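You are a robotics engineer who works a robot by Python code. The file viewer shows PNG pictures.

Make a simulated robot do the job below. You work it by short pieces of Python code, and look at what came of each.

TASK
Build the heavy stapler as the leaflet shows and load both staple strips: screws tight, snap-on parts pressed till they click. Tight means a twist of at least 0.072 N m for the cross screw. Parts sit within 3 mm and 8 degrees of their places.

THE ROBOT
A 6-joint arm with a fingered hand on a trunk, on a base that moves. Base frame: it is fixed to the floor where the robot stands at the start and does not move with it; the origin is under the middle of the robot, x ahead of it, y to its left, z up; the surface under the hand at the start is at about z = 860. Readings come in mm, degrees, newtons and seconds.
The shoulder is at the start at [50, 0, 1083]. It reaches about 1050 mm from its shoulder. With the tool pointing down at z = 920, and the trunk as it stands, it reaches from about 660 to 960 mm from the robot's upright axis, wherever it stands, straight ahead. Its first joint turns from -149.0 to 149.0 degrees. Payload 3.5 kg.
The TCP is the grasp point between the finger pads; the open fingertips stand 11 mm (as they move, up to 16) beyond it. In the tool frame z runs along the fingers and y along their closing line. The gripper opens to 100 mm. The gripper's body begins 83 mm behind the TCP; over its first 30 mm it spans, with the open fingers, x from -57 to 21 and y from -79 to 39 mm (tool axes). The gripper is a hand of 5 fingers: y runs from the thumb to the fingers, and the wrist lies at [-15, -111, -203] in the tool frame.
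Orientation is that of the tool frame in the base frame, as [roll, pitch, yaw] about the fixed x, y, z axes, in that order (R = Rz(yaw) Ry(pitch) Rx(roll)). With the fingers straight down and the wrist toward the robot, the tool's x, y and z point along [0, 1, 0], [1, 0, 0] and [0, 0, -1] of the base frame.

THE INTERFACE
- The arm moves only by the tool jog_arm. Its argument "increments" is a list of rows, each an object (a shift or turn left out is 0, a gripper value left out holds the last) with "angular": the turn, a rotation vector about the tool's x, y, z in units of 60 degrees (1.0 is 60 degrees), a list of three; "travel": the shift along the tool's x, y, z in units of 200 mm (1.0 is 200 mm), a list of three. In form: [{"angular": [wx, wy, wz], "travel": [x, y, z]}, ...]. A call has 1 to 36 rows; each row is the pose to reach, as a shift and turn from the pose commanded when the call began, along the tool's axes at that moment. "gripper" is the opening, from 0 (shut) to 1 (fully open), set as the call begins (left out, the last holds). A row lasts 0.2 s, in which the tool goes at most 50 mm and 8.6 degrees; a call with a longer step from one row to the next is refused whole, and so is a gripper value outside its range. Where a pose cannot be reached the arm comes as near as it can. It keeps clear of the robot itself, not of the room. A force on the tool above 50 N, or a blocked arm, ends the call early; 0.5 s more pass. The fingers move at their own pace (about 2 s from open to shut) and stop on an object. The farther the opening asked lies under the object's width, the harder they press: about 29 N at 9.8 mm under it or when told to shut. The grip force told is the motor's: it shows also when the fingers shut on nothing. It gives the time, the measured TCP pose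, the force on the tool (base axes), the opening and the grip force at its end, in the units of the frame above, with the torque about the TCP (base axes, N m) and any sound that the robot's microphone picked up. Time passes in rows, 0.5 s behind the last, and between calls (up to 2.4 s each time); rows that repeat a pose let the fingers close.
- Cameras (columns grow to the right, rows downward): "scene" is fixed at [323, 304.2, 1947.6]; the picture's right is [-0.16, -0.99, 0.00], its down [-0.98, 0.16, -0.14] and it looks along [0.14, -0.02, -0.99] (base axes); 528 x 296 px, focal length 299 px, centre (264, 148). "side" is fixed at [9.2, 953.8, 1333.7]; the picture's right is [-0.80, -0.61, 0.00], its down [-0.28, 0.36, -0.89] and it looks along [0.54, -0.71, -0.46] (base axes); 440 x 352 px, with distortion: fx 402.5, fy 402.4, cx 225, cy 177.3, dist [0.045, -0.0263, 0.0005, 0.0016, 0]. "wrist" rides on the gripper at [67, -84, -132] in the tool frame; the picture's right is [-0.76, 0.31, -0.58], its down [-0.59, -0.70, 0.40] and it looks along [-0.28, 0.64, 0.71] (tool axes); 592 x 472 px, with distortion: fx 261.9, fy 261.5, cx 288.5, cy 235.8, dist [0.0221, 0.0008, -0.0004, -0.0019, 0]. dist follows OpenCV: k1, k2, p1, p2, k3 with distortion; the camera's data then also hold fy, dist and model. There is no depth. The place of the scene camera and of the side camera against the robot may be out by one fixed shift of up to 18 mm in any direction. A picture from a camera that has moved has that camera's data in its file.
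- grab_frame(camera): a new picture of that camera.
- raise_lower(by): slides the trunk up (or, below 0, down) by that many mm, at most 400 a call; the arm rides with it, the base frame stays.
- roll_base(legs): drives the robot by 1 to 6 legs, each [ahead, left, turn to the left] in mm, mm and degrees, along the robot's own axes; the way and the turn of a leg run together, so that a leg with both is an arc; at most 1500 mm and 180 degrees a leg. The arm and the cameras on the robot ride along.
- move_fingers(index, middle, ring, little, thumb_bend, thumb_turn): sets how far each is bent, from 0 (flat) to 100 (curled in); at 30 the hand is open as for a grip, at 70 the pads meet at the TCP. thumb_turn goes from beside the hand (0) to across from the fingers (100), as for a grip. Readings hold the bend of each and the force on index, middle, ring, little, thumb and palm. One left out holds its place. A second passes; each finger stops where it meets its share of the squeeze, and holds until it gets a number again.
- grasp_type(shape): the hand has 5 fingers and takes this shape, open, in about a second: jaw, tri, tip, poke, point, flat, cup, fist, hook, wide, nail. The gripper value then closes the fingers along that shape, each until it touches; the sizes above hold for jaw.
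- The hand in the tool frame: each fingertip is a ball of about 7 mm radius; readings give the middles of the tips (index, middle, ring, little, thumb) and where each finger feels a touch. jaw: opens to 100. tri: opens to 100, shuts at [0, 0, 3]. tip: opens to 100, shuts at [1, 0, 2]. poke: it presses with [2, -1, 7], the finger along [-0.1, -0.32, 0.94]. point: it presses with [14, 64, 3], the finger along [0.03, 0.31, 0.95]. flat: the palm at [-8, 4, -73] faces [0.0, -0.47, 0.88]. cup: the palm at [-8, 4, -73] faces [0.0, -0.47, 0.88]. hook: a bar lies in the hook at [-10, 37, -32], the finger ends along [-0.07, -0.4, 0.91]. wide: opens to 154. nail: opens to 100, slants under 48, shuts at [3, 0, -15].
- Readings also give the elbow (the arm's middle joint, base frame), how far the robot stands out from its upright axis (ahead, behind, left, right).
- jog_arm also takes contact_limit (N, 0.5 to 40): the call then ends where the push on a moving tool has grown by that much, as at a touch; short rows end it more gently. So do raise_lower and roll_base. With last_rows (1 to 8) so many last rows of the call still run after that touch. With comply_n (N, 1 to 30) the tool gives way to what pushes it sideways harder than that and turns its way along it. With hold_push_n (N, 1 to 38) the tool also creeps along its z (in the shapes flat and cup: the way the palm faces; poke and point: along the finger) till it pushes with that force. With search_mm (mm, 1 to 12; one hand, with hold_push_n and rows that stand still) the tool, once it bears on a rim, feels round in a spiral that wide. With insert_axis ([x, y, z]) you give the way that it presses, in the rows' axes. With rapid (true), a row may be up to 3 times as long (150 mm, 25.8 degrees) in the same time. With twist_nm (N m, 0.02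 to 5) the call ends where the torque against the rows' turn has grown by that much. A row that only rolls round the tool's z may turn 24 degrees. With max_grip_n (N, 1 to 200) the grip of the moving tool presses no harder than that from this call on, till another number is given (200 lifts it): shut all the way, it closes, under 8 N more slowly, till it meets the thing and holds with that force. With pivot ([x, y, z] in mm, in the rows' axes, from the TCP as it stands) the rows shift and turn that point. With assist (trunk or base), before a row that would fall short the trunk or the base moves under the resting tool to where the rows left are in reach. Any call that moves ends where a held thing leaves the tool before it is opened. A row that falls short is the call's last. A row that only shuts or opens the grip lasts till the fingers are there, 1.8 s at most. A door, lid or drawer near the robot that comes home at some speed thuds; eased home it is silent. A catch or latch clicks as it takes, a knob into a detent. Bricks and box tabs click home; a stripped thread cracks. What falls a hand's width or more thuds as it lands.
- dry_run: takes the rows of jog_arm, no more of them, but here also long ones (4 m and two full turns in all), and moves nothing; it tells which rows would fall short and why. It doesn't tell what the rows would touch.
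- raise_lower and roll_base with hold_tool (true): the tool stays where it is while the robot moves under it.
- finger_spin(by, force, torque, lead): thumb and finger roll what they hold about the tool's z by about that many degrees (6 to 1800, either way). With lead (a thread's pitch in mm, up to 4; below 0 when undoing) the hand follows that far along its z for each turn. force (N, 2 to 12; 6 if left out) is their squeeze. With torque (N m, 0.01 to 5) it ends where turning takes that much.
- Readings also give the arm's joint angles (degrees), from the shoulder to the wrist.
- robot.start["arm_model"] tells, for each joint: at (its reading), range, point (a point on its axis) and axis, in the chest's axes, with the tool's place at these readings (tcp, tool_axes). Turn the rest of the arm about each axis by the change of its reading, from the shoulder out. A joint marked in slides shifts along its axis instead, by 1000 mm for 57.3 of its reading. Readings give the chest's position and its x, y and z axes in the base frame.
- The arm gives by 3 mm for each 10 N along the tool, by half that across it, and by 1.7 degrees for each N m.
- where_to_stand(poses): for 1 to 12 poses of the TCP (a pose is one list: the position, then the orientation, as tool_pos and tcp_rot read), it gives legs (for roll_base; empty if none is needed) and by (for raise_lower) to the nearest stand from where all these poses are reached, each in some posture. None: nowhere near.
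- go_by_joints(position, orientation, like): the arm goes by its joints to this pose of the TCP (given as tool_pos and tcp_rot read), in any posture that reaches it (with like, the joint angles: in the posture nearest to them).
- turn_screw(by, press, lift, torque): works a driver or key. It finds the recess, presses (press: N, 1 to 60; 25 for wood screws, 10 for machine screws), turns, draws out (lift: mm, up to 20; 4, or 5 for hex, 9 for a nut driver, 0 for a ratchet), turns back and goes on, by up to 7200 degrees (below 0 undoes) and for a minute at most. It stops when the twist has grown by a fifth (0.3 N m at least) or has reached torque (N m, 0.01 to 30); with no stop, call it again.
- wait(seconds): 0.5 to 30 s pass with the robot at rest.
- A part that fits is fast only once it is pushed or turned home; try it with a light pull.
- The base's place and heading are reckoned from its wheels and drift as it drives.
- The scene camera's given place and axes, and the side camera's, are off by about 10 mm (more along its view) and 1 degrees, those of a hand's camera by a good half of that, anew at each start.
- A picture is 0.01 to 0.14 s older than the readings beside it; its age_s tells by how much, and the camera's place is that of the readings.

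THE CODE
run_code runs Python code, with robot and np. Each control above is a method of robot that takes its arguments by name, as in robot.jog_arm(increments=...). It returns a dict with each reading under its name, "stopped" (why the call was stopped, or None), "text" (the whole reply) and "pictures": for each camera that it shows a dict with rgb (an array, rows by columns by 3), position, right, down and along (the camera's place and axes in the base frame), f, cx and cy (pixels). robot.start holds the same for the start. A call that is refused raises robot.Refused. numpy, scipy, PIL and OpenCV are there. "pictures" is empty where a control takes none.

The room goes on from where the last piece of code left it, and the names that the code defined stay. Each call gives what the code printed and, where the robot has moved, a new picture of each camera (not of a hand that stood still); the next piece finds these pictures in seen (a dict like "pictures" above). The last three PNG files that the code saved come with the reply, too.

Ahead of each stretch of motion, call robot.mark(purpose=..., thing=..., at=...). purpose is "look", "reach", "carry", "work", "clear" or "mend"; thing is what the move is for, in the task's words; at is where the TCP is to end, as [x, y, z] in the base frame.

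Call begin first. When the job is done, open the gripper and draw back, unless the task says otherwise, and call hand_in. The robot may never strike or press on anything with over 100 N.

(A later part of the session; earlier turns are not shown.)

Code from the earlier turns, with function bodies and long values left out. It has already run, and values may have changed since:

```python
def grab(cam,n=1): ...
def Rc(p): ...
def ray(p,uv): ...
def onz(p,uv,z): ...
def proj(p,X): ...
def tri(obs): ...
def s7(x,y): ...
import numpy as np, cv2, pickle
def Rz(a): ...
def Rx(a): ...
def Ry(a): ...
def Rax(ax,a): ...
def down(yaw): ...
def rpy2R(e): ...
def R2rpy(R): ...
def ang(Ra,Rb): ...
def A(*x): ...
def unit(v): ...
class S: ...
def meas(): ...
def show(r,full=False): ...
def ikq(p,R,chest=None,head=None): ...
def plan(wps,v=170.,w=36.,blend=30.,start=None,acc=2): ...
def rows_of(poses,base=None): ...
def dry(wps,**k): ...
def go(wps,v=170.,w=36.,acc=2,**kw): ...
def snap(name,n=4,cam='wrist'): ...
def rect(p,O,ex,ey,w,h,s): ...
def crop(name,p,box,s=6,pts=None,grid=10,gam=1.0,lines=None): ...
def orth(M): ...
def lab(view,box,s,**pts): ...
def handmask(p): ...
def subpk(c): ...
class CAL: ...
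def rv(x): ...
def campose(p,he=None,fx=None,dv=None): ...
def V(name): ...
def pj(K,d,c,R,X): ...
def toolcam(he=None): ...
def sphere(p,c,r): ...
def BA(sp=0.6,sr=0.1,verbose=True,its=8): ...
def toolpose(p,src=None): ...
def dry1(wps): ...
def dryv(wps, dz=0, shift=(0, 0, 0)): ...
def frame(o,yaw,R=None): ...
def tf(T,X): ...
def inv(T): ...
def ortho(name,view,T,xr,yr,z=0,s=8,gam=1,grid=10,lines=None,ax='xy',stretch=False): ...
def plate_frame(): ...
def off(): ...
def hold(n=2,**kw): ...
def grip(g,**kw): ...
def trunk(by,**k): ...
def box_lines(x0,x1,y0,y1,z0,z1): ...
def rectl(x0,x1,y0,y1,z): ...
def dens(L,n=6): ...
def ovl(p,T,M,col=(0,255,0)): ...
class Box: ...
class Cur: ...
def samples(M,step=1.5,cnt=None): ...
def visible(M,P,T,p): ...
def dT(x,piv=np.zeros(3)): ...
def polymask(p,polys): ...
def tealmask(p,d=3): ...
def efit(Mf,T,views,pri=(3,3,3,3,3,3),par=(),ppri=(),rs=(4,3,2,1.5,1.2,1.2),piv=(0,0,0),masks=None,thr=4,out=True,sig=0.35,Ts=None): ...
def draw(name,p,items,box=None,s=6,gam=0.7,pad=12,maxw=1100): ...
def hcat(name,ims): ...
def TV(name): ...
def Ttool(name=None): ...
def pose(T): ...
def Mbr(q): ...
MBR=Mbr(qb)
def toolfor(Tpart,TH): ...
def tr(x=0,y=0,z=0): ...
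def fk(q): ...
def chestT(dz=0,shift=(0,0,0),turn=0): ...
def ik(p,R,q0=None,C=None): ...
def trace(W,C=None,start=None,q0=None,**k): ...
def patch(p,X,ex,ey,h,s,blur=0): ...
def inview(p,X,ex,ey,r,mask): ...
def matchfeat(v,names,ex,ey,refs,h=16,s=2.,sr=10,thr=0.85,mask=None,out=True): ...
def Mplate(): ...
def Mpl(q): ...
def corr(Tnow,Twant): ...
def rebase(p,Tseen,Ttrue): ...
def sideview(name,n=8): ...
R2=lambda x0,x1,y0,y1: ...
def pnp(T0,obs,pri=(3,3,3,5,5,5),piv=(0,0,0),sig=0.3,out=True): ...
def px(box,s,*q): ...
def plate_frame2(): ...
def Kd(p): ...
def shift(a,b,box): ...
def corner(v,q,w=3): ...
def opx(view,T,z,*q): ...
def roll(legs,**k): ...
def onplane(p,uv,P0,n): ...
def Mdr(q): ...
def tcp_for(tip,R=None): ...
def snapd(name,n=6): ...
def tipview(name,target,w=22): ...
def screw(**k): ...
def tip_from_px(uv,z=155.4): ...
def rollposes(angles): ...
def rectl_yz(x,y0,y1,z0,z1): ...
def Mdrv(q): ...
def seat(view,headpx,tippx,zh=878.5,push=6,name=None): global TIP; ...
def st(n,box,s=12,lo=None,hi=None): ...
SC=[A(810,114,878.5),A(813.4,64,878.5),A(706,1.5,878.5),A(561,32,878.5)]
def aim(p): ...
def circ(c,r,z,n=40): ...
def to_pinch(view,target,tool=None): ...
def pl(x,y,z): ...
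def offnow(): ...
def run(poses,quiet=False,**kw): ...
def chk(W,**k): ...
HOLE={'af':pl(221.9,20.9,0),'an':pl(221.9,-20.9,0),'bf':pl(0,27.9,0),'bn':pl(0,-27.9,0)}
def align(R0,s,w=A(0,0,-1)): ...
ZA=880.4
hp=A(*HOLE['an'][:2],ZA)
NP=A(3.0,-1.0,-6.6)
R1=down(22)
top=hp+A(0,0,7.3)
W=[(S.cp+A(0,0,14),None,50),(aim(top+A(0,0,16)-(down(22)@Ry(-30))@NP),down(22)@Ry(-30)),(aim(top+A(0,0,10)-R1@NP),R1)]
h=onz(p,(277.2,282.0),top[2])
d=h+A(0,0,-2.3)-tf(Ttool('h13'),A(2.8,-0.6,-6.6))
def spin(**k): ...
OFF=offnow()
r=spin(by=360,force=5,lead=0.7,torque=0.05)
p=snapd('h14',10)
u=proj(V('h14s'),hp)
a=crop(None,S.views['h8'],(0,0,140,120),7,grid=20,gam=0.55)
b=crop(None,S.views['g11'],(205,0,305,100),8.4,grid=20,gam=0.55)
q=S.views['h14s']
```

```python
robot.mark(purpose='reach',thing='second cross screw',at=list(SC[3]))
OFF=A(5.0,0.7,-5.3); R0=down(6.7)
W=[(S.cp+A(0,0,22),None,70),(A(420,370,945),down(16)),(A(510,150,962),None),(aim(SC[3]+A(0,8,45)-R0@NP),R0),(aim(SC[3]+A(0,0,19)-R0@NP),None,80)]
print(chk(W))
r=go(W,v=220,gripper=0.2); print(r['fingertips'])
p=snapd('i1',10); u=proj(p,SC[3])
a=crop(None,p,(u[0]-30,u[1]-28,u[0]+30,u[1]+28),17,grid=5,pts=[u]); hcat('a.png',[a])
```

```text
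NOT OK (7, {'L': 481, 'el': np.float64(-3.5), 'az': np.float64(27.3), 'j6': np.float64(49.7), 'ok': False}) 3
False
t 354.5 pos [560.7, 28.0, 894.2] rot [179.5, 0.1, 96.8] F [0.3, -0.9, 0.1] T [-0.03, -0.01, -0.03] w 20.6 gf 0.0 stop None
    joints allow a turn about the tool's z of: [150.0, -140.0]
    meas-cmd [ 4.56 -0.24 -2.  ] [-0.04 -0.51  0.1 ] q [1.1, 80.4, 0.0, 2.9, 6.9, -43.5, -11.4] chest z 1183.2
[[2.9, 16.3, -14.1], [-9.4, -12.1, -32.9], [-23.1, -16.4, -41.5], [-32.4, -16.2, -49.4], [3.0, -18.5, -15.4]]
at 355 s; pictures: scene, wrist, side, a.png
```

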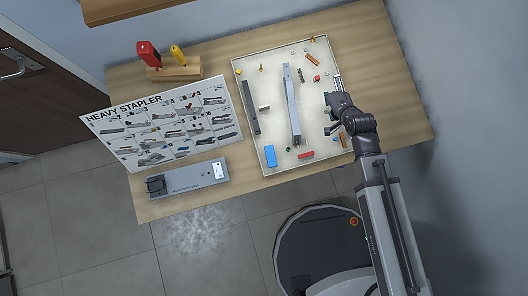

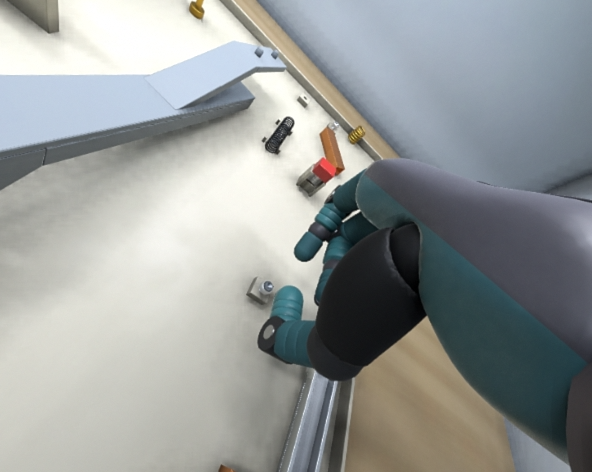

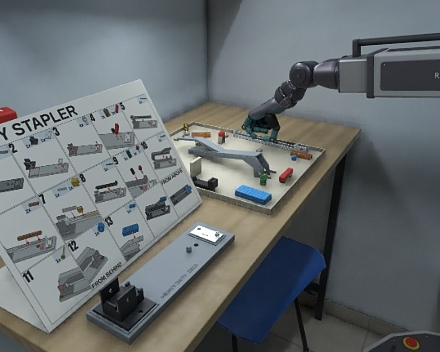

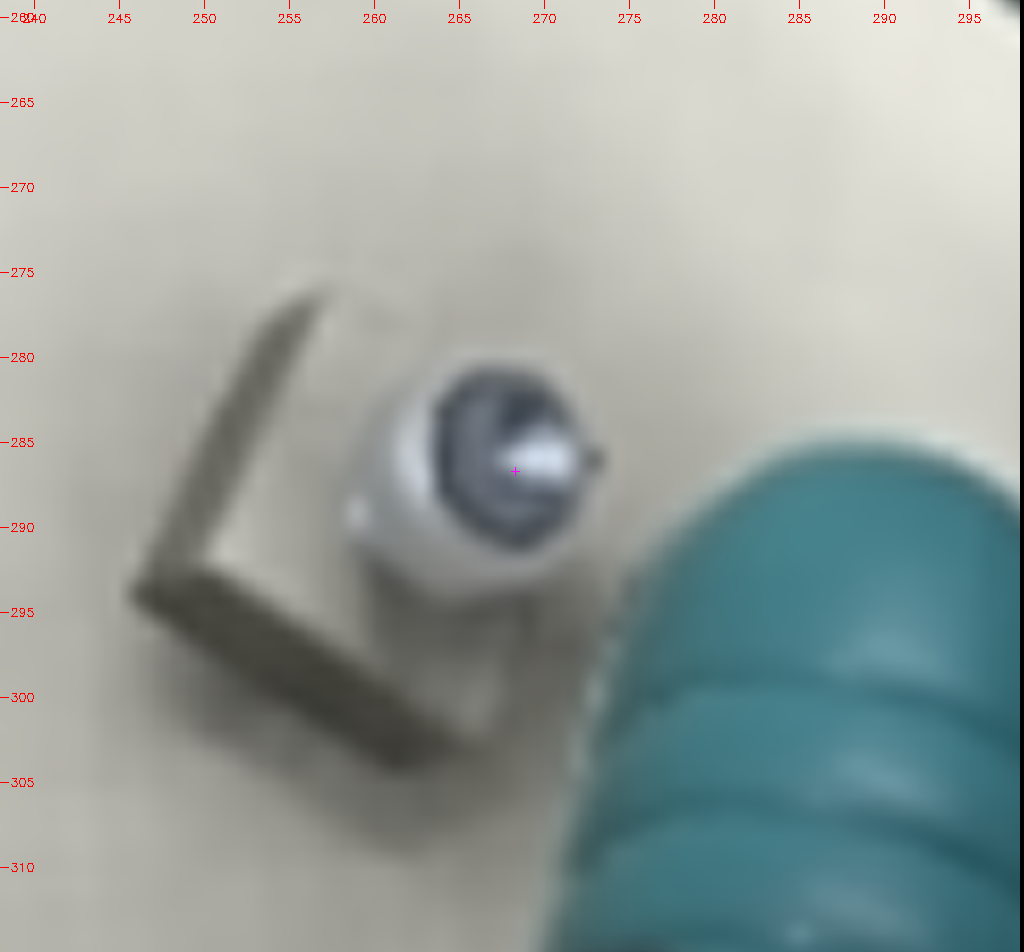

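```python
def goc(W,v=170.,w=36.,acc=2,**kw):
    assert chk(W,v=v,w=w,acc=acc),'not in reach'
    return go(W,v=v,w=w,acc=acc,**kw)
cs=onz(p,[(257.6,275.6),(250,292),(266,302.7)],870.7); print(cs,np.linalg.norm(cs[0]-cs[1]),np.linalg.norm(cs[2]-cs[1]),onz(p,(245.5,294),865.4))
bc=(cs[0]+cs[2])/2; print(bc)
for z in (877,878,879,880,881): print(z,onz(p,(267.8,286),z)-bc)
crop('a.png',p,(u[0]-25,u[1]-20,u[0]+15,u[1]+20),25,grid=5,lines=[proj(p,circ(onz(p,(267.8,286),879.5),4.5,879.5)),(proj(p,circ(onz(p,(267.8,286),879.5),4.5,875.9)),(255,0,0))])
```

```text
[[567.09  40.2  870.7 ]
 [553.73  38.45 870.7 ]
 [555.33  24.97 870.7 ]] 13.47567759642026 13.577666376155529 [553.4   38.86 865.4 ]
[561.21  32.58 870.7 ]
877 [ 0.9  -0.55  6.3 ]
878 [ 0.26 -0.21  7.3 ]
879 [-0.38  0.13  8.3 ]
880 [-1.02  0.47  9.3 ]
881 [-1.66  0.8  10.3 ]
at 355 s; pictures: a.png
```

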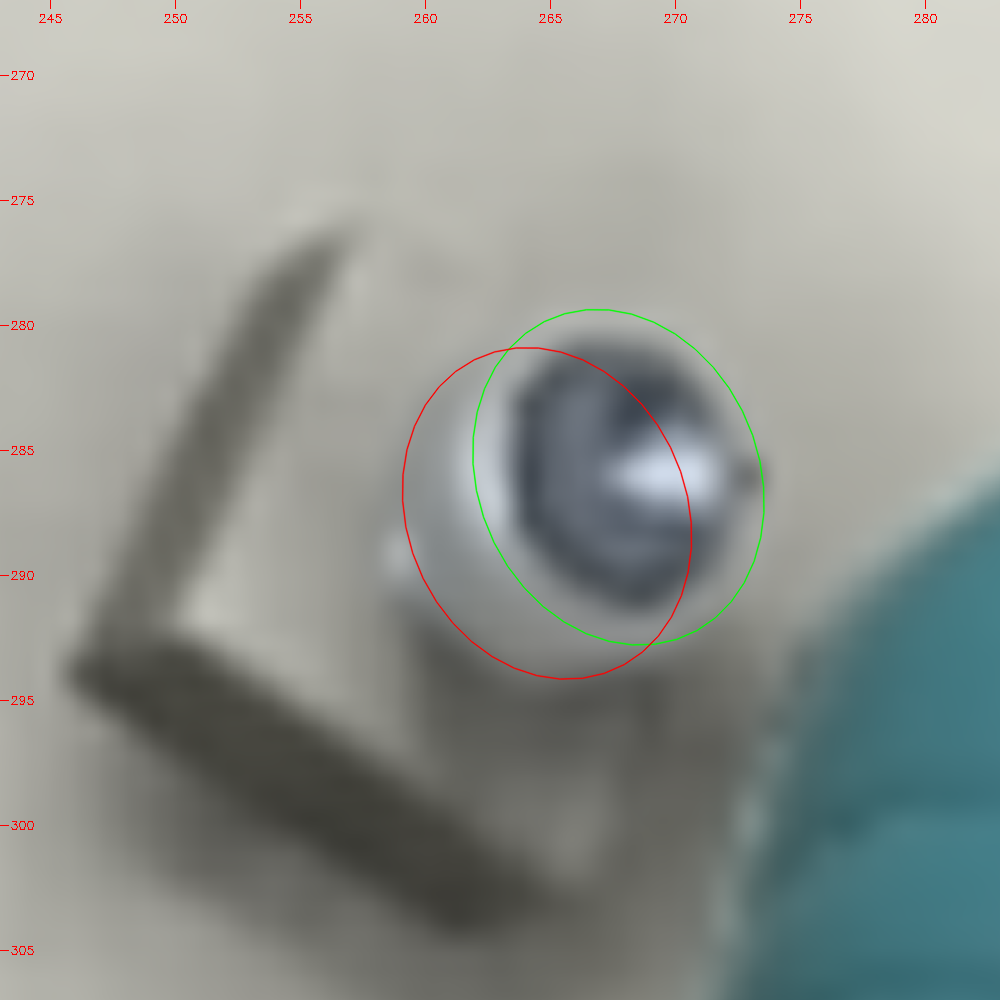

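```python
NPC=A(3.0,-1.2,-6.6)
h=onz(p,(267.8,286),878.6); d=A(h[0],h[1],876.2)-tf(Ttool('i1'),NPC); print(d)
r=goc([(S.cp+d,None)],v=40,acc=1)
p=snapd('i2',10); print(tf(Ttool('i2'),NPC),h)
a=crop(None,p,(255,245,325,305),16,grid=5,pts=[proj(p,h),proj(TV('i2'),NPC+A(0,0,-2.4))]); hcat('a.png',[a])
```

```text
[  0.7    1.4  -24.31]
t 356.0 pos [560.9, 29.7, 868.2] rot [179.5, 0.1, 96.8] F [-0.3, -1.3, 0.3] T [-0.02, 0.01, 0.02] w 20.6 gf 0.0 stop None
    joints allow a turn about the tool's z of: [160.0, -150.0]
    meas-cmd [ 4.06  0.06 -3.69] [-0.04 -0.51  0.1 ] q [0.9, 77.8, 0.0, 3.2, 7.1, -40.8, -11.6] chest z 1183.2
[560.85  33.02 875.25] [561.09  32.58 878.6 ]
at 356 s; pictures: scene, wrist, side, a.png
```

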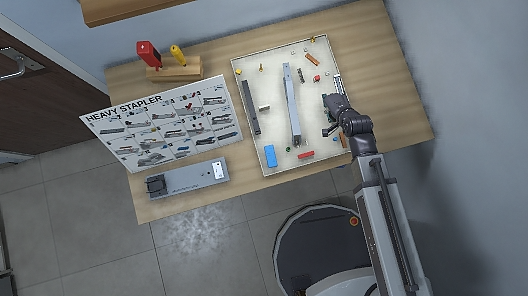

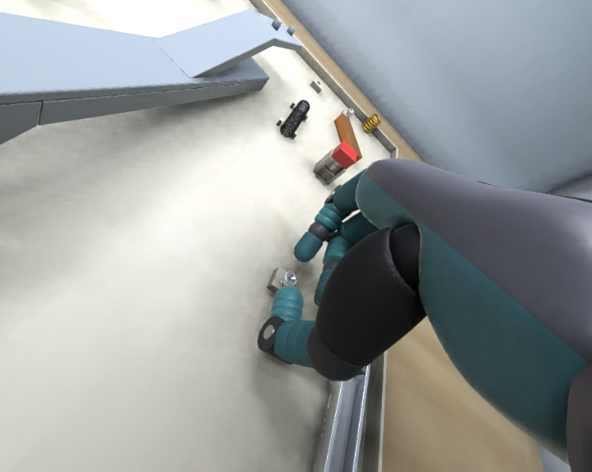

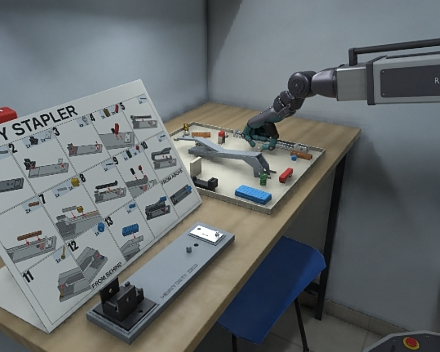

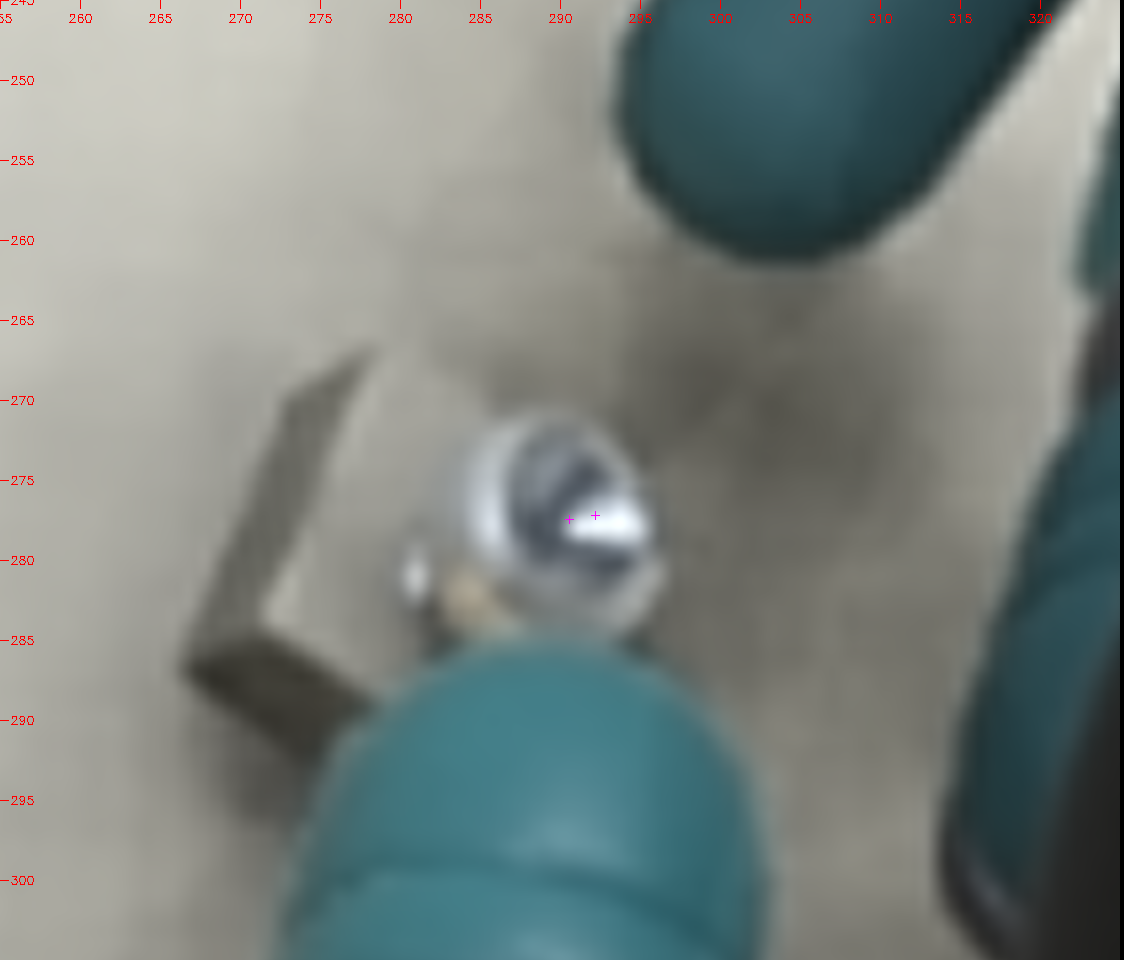

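```python
r=run([(S.cp+A(0,0,0.4),S.cR)]*11,gripper=0,max_grip_n=8); print(r['fingertips'],r['finger forces'])
p=snapd('i3',8)
a=crop(None,p,(255,245,325,305),13,grid=5); hcat('a.png',[a])
```

```text
t 359.3 pos [560.6, 30.0, 868.3] rot [179.5, 0.1, 96.8] F [-0.7, 0.3, 1.5] T [0.0, 0.01, 0.04] w 0.0 gf 8.4 stop None
    mean force: [-1.39, 0.05, 1.28] | touch: [[3.0, 4.5, -8.8], -, -, -, [3.5, -5.5, -9.1]] | joints allow a turn about the tool's z of: [160.0, -150.0]
    meas-cmd [ 3.76  0.36 -3.99] [-0.04 -0.51  0.1 ] q [0.9, 77.8, 0.0, 3.2, 7.1, -40.9, -11.5] chest z 1183.2
[[5.2, 6.0, -15.8], [-7.7, -15.9, -49.4], [-23.5, -20.2, -54.8], [-32.0, -18.7, -64.2], [2.9, -10.2, -14.0]] [8.1, 0.0, 0.1, 0.1, 8.9, 0.0]
at 359 s; pictures: scene, wrist, side, a.png
```

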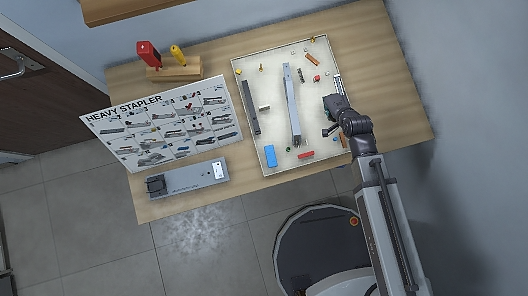

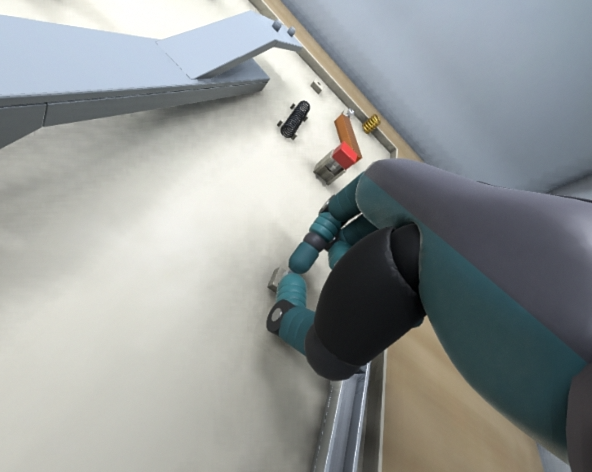

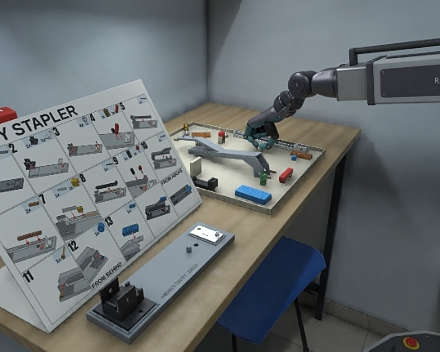

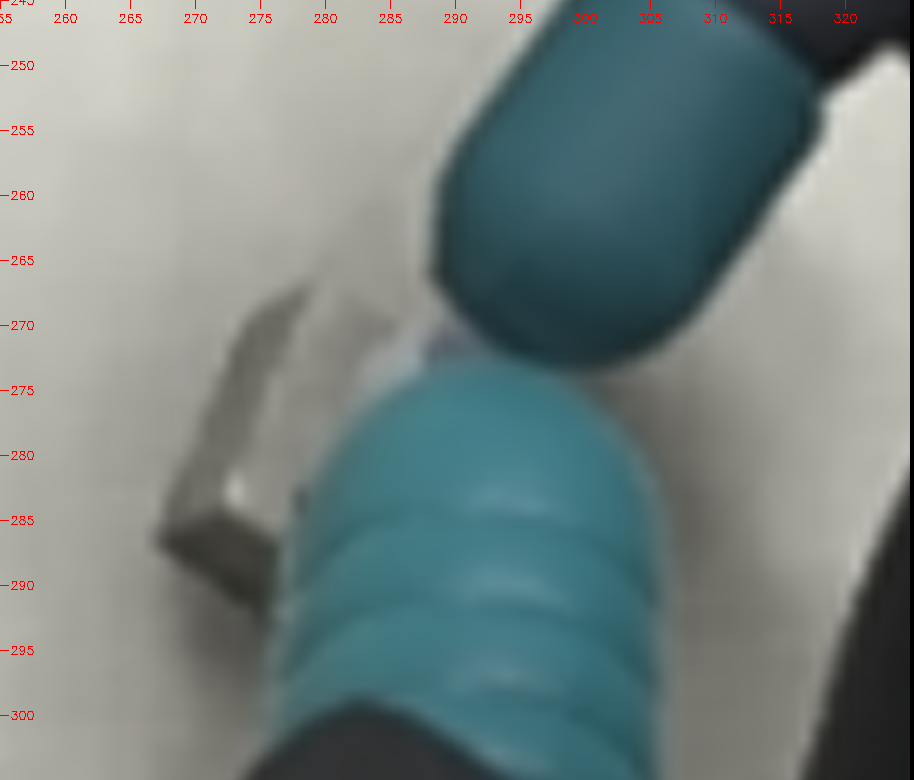

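```python
robot.mark(purpose='carry',thing='second cross screw',at=list(HOLE['af']+A(0,0,5)))
r=goc([(S.cp+A(0,0,8),None,25),(S.cp+A(0,0,45),None,90)],acc=1); print(r['fingertips'],r['finger forces'])
t=r['touch']; ok=t and t[0] and t[4] and min(r['finger forces'][0],r['finger forces'][4])>3
if ok:
    R1=down(8); hp=A(*HOLE['af'][:2],ZA); SHT=A(3.2,-0.5,2.5)
    W=[(A(560,70,950),None),(A(535,190,950),None),(A(455,370,925),R1),(aim(hp+A(0,-6,22)-R1@SHT),None),(aim(hp+A(0,0,9)-R1@SHT),None,60)]
    r=goc(W,v=210); print(r['fingertips'],r['finger forces'])
p=snapd('i4',10)
q=snap('i4s',16,'side'); q['fixed']='side'; u=proj(V('i4s'),meas()[0])
a=crop(None,p,(245,240,325,320),11,grid=10,lines=[proj(p,circ(hp,3.15,ZA))]); b=crop(None,q,(u[0]-16,u[1]-16,u[0]+16,u[1]+16),27,grid=5)
hcat('a.png',[a,b])
```

```text
t 360.8 pos [562.4, 29.9, 914.0] rot [179.5, 0.1, 96.8] F [0.4, 0.2, 0.4] T [-0.01, -0.02, 0.03] w 0.0 gf 8.2 stop None
    touch: [[2.7, 1.7, -10.4], -, -, -, [3.3, -6.1, -6.8]] | joints allow a turn about the tool's z of: [140.0, -130.0]
    meas-cmd [ 5.56  0.26 -3.29] [-0.04 -0.51  0.1 ] q [1.0, 82.7, 0.0, 2.7, 6.5, -45.7, -10.8] chest z 1183.2
[[5.2, 3.9, -18.4], [-7.7, -15.9, -49.4], [-23.5, -20.2, -54.8], [-32.0, -18.7, -64.2], [2.7, -10.8, -13.6]] [6.8, 0.0, 0.1, 0.0, 8.1, 0.0]
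t 364.3 pos [427.9, 451.7, 892.0] rot [179.6, 0.1, 104.7] F [-0.6, -0.2, -0.5] T [0.0, -0.01, -0.02] w 0.0 gf 6.0 stop None
    touch: [[3.7, 4.0, -8.8], -, -, -, [3.5, -5.0, -7.5]] | joints allow a turn about the tool's z of: [120.0, -170.0]
    meas-cmd [ 4.06  1.68 -5.2 ] [ 0.   -0.41  0.  ] q [-45.1, 81.0, 0.0, 5.0, -23.6, -50.1, 40.7] chest z 1183.4
[[3.8, 6.0, -15.9], [-7.7, -15.9, -49.4], [-23.5, -20.2, -54.8], [-32.0, -18.7, -64.2], [2.6, -9.7, -14.6]] [7.1, 0.0, 0.1, 0.0, 6.6, 0.1]
at 364 s; pictures: scene, wrist, side, a.png
```

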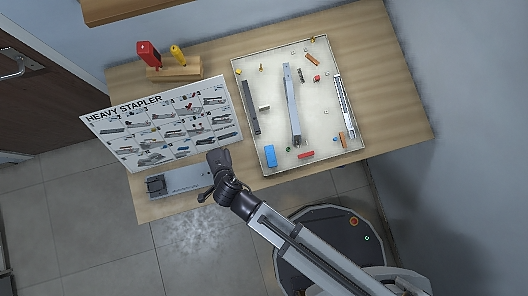

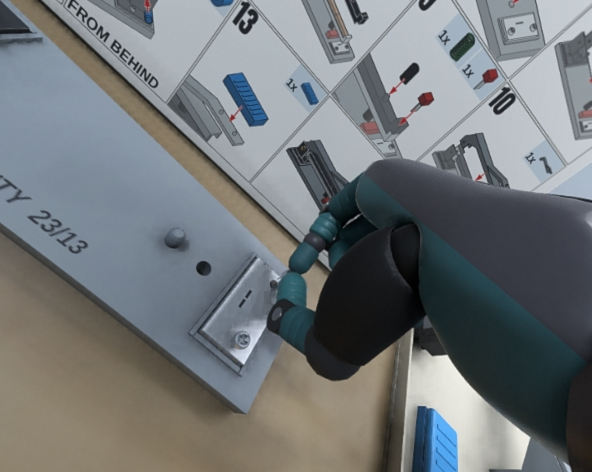

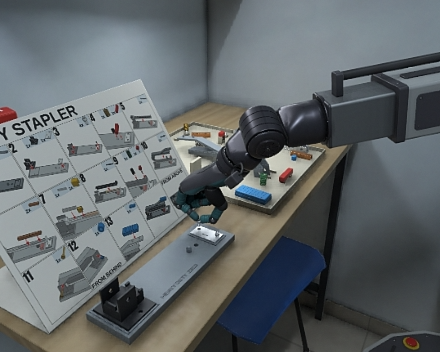

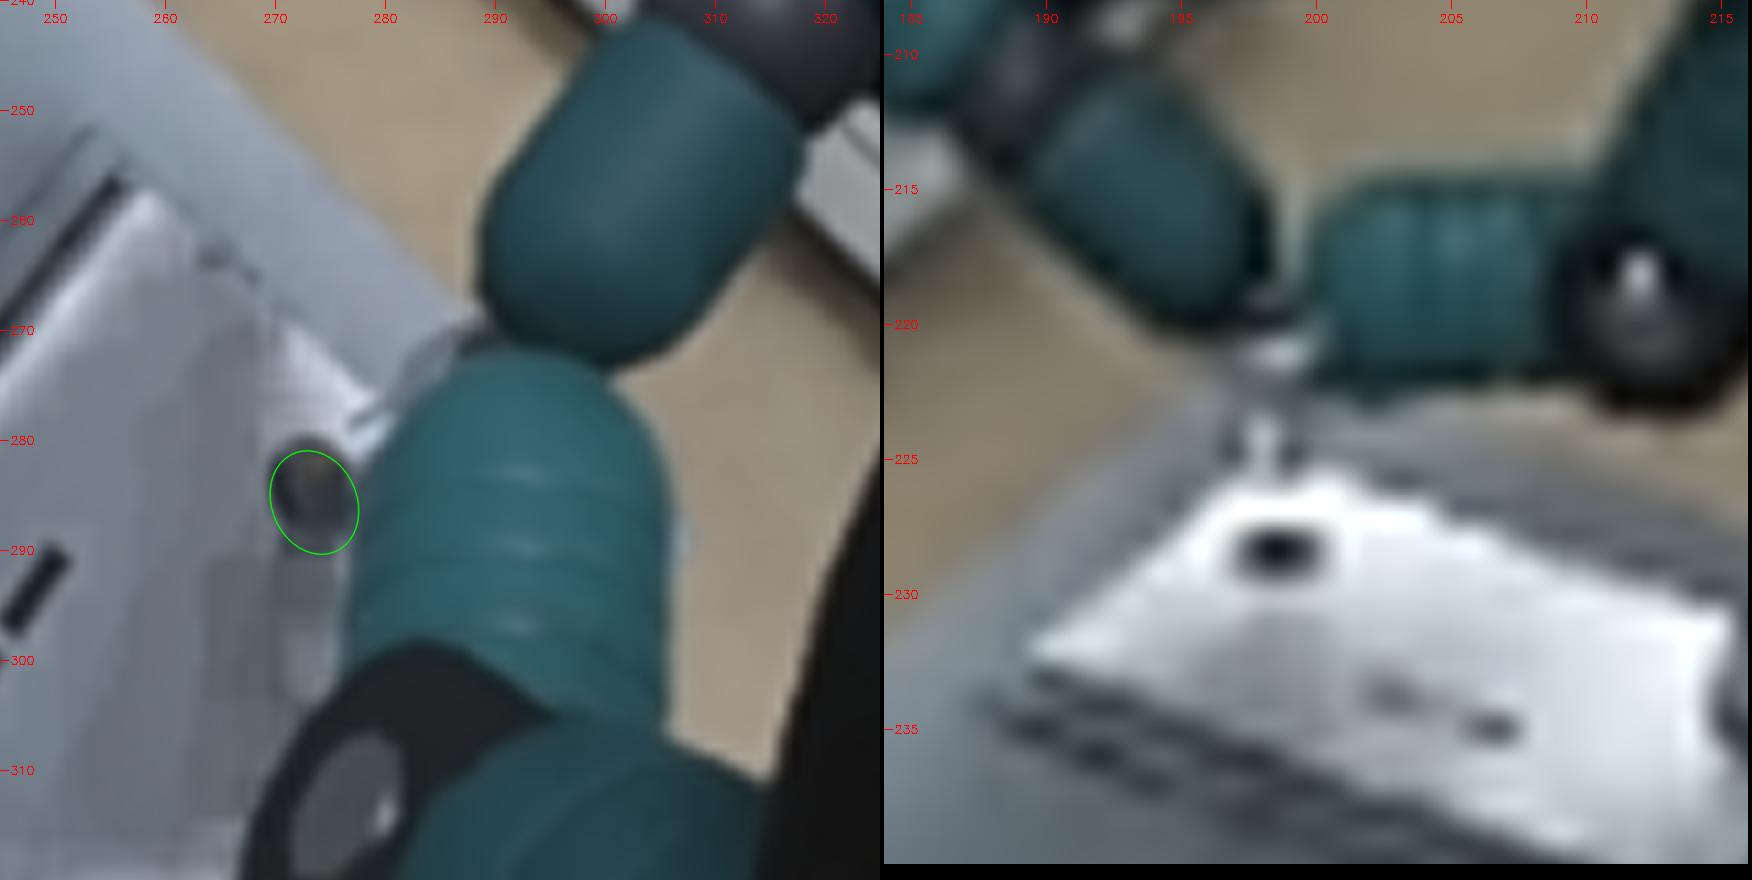

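```python
def rel(obs,X0):
    # obs: (view, px of the reference X0, px of the point); each view's own offset is taken out at the reference
    return tri([(v,np.array(b)+proj(v,X0)-np.array(a)) for v,a,b in obs])
X,e=rel([(V('i4'),(273.5,284.3),(278.9,281.1)),(V('i4s'),(198.6,228.4),(198.1,225.6))],hp); print(X-hp,e,tf(inv(Ttool('i4')),X))
d=hp-X; pt=S.cp+A(d[0],d[1],0)
r=run([(pt,S.cR)]+[(pt+A(0,0,-k),S.cR) for k in np.arange(2,-d[2]+6.6,2)],contact_limit=1.8); print(r['fingertips'],r['finger forces'],pt-S.cp)
p=snapd('i5',8)
q=snap('i5s',12,'side'); q['fixed']='side'
a=crop(None,p,(245,240,325,320),11,grid=10); b=crop(None,q,(u[0]-16,u[1]-16,u[0]+16,u[1]+16),27,grid=5)
hcat('a.png',[a,b])
```

```text
[0.66 0.21 6.26] [array([ 0.2, -0.3]), array([0.1, 0.1])] [2.18 0.85 5.55]
t 366.2 pos [426.6, 450.6, 880.9] rot [179.6, 0.1, 104.7] F [0.7, 0.3, 0.4] T [0.0, 0.0, 0.03] w 0.0 gf 6.1 stop None
    joints allow a turn about the tool's z of: [120.0, -170.0]
    meas-cmd [ 3.42  0.8  -4.3 ] [ 0.   -0.41  0.  ] q [-45.1, 79.8, 0.0, 5.1, -24.0, -49.1, 41.4] chest z 1183.4
[[5.4, 4.2, -17.2], [-7.8, -15.2, -43.2], [-22.8, -18.8, -50.2], [-32.5, -17.2, -58.1], [3.0, -7.8, -16.3]] [0.1, 0.0, 0.1, 0.0, 0.0, 0.1] [ 0.  0. 12.]
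at 366 s; pictures: scene, wrist, side, a.png
```

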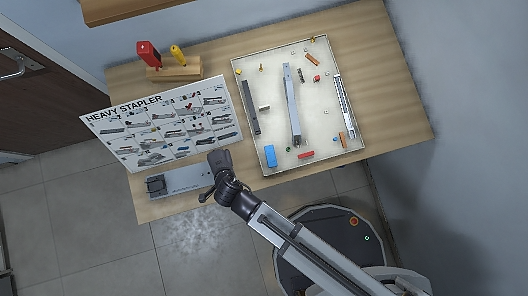

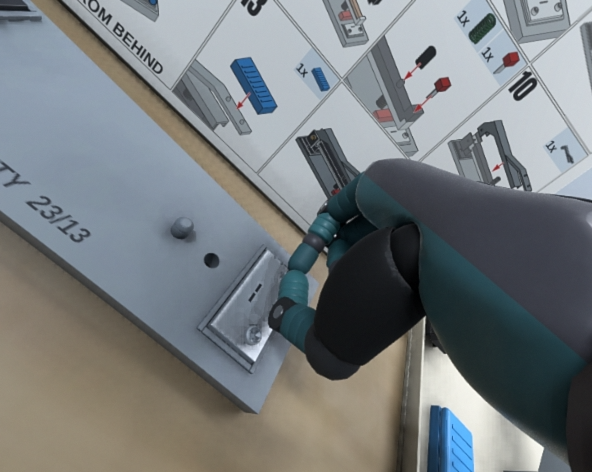

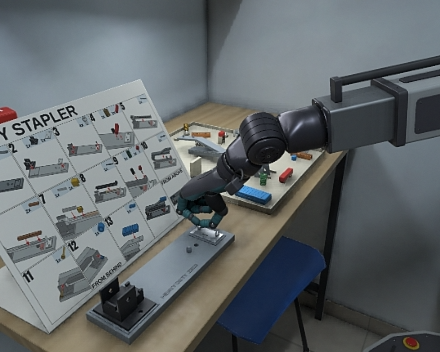

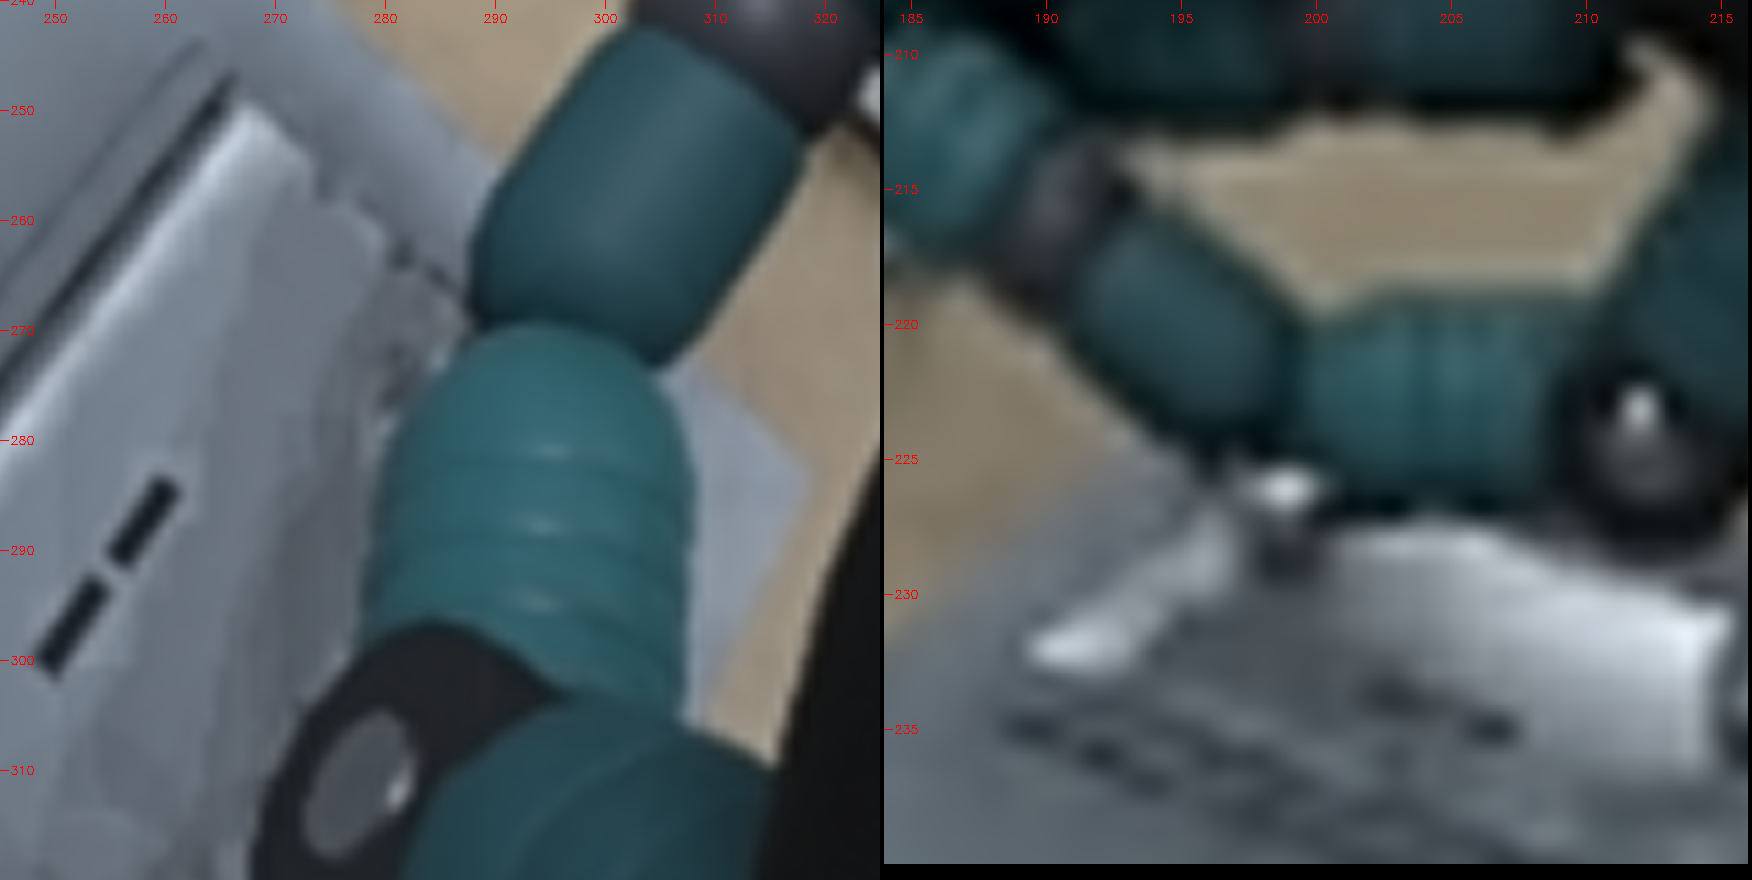

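```python
robot.mark(purpose='reach',thing='third cross screw',at=list(SC[2]))
r=goc([(S.cp+A(0,0,25),None)],v=90,gripper=0.2)
p=snapd('i6',8)
q=snap('i6s',12,'side'); q['fixed']='side'
a=crop(None,p,(210,255,310,355),9,grid=10,lines=[proj(p,circ(HOLE['af'],4.35,ZA+7)),proj(p,circ(HOLE['an'],4.35,ZA+7))]); b=crop(None,q,(185,212,230,247),24,grid=5)
hcat('a.png',[a,b])
for k,yw in (('bn',-82),('bf',83)):
    Rr=down(yw); pt=aim(HOLE[k]+A(0,0,0)-Rr@A(3,0,3)); print(k,ikq(pt,Rr)); trace([(A(450,400,950),down(yw/2)),(pt+A(0,0,60),Rr),(pt,Rr)])
```

```text
t 367.5 pos [427.5, 451.2, 905.2] rot [179.6, 0.1, 104.7] F [1.0, -0.4, 0.2] T [-0.04, 0.01, 0.02] w 19.9 gf 0.1 stop None
    joints allow a turn about the tool's z of: [110.0, -170.0]
    meas-cmd [ 4.32  1.4  -5.  ] [ 0.   -0.41  0.  ] q [-45.1, 82.3, 0.0, 4.9, -23.1, -51.3, 40.1] chest z 1183.4
bn {'L': 855, 'el': np.float64(-6.4), 'az': np.float64(63.4), 'j6': np.float64(111.1), 'ok': False}
n 19 min [ -63.5   83.     0.     4.6  -37.  -113.3   42.2] max [-45.4  87.6   0.   21.5 -24.  -53.1 135.5] end [ -63.5   83.6    0.    21.5  -25.1 -111.1  135.5] bad [(14, 3), (15, 3), (16, 3), (17, 3), (18, 3)]
bf {'L': 749, 'el': np.float64(-7.3), 'az': np.float64(47.9), 'j6': np.float64(56.8), 'ok': True}
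n 17 min [-47.9  82.7   0.    3.6 -21.2 -59.7 -52.1] max [-34.1  87.2   0.   15.4  28.7 -48.2  36.7] end [-47.9  82.7   0.   15.4  28.7 -56.8 -52.1] bad []
at 367 s; pictures: scene, wrist, side, a.png
```

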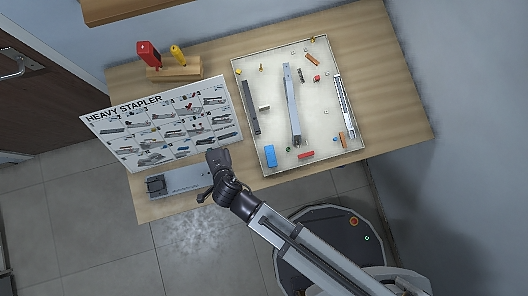

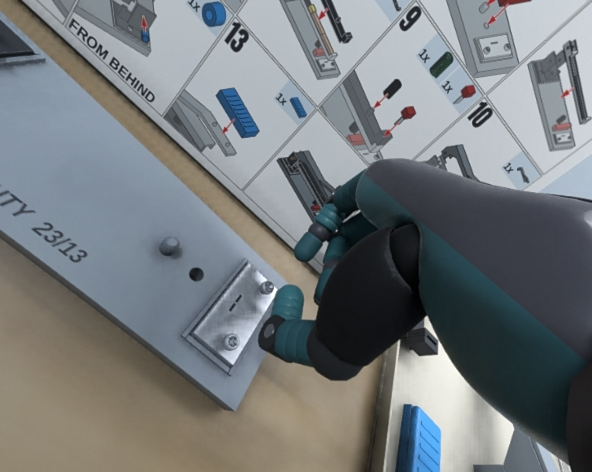

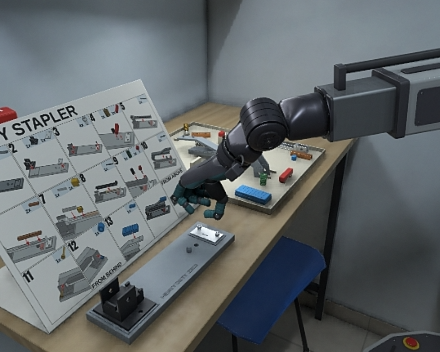

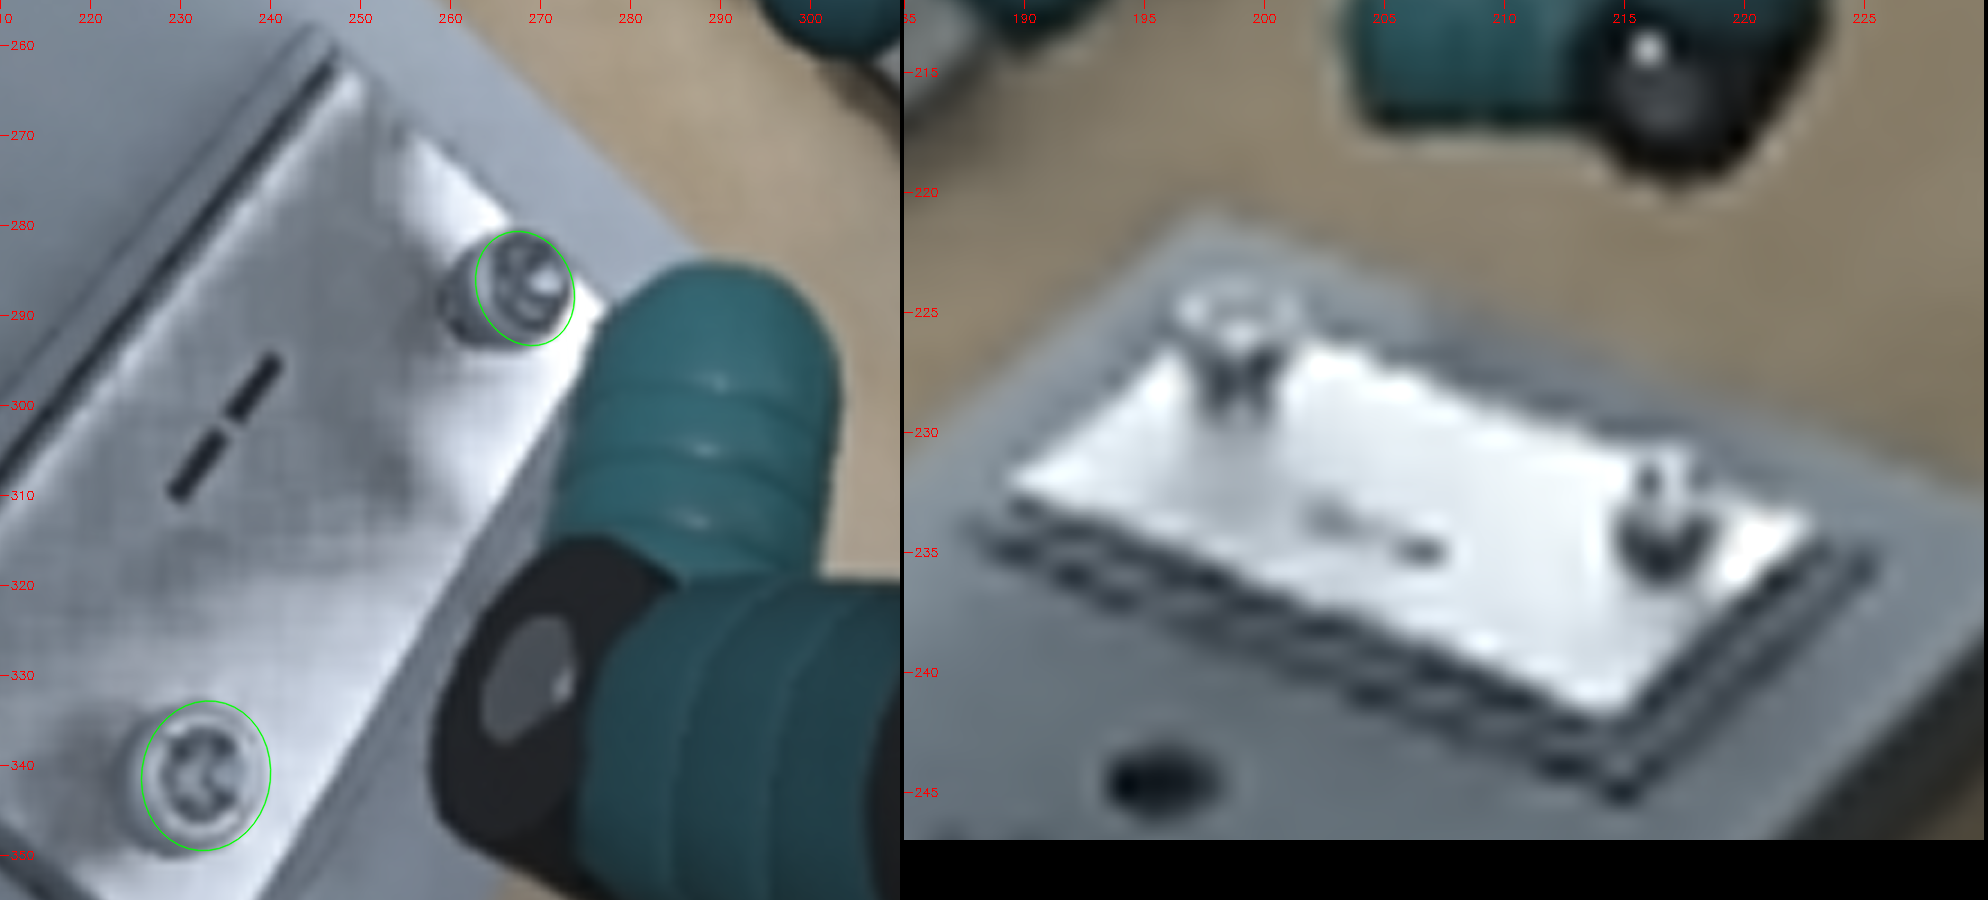

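```python
print(ikq(S.cp,S.cR,chest=A(-123,100,1183)),ikq(aim(HOLE['bn']),down(-82),chest=A(-123,100,1183)),ikq(aim(SC[1]),down(6.7),chest=A(-123,100,1183)))
R0=down(0)
r=goc([(A(450,390,935),down(5)),(A(520,270,955),R0)],v=220)
roll([[0,90,0]],hold_tool=True)
W=[(A(640,100,955),None),(aim(SC[2]+A(0,5,45)-R0@NPC),R0),(aim(SC[2]+A(0,0,19)-R0@NPC),None,80)]
r=goc(W,v=220); print(r['fingertips'])
p=snapd('j1',10); u=proj(p,SC[2])
a=crop(None,p,(u[0]-30,u[1]-28,u[0]+30,u[1]+28),17,grid=5,pts=[u]); hcat('a.png',[a])
```

```text
{'L': 503, 'el': np.float64(-8.0), 'az': np.float64(38.0), 'j6': np.float64(48.9), 'ok': True} {'L': 780, 'el': np.float64(-7.2), 'az': np.float64(60.3), 'j6': np.float64(109.0), 'ok': True} {'L': 785, 'el': np.float64(-7.0), 'az': np.float64(-5.8), 'j6': np.float64(48.6), 'ok': True}
t 369.3 pos [524.7, 271.1, 952.2] rot [179.7, 0.3, 96.8] F [0.1, -0.2, 0.2] T [-0.04, 0.03, 0.01] w 19.9 gf 0.1 stop None
    joints allow a turn about the tool's z of: [110.0, -150.0]
    meas-cmd [ 4.7  1.1 -2.8] [-0.26 -0.33  0.1 ] q [-25.4, 86.8, 0.0, 3.4, -14.4, -52.0, 23.9] chest z 1183.4
t 372.0 pos [524.9, 272.3, 950.4] rot [179.7, 0.3, 96.9] F [-0.1, -0.3, -0.5] T [-0.02, -0.01, -0.01] w 19.9 gf 0.2 stop None
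[-118.7, 101.5, 0.1] [-122.2, 100.9, 1183.3] [1.0, 0.002, 0.0007] [-0.26 -0.33  0.2 ]
t 374.7 pos [707.1, -2.8, 893.8] rot [179.7, 0.3, 96.9] F [0.8, -0.3, -0.4] T [-0.01, -0.03, -0.02] w 19.9 gf 0.1 stop None
    joints allow a turn about the tool's z of: [120.0, -70.0]
    meas-cmd [ 5.76 -0.56 -2.4 ] [-0.26 -0.33  0.2 ] q [11.1, 82.7, 0.0, 11.8, 14.3, -47.6, -24.3] chest z 1183.1
[[2.5, 18.5, -13.9], [-8.8, -11.2, -32.6], [-23.7, -17.3, -41.3], [-32.8, -16.5, -49.1], [2.1, -17.6, -15.1]]
at 375 s; pictures: scene, wrist, side, a.png
```

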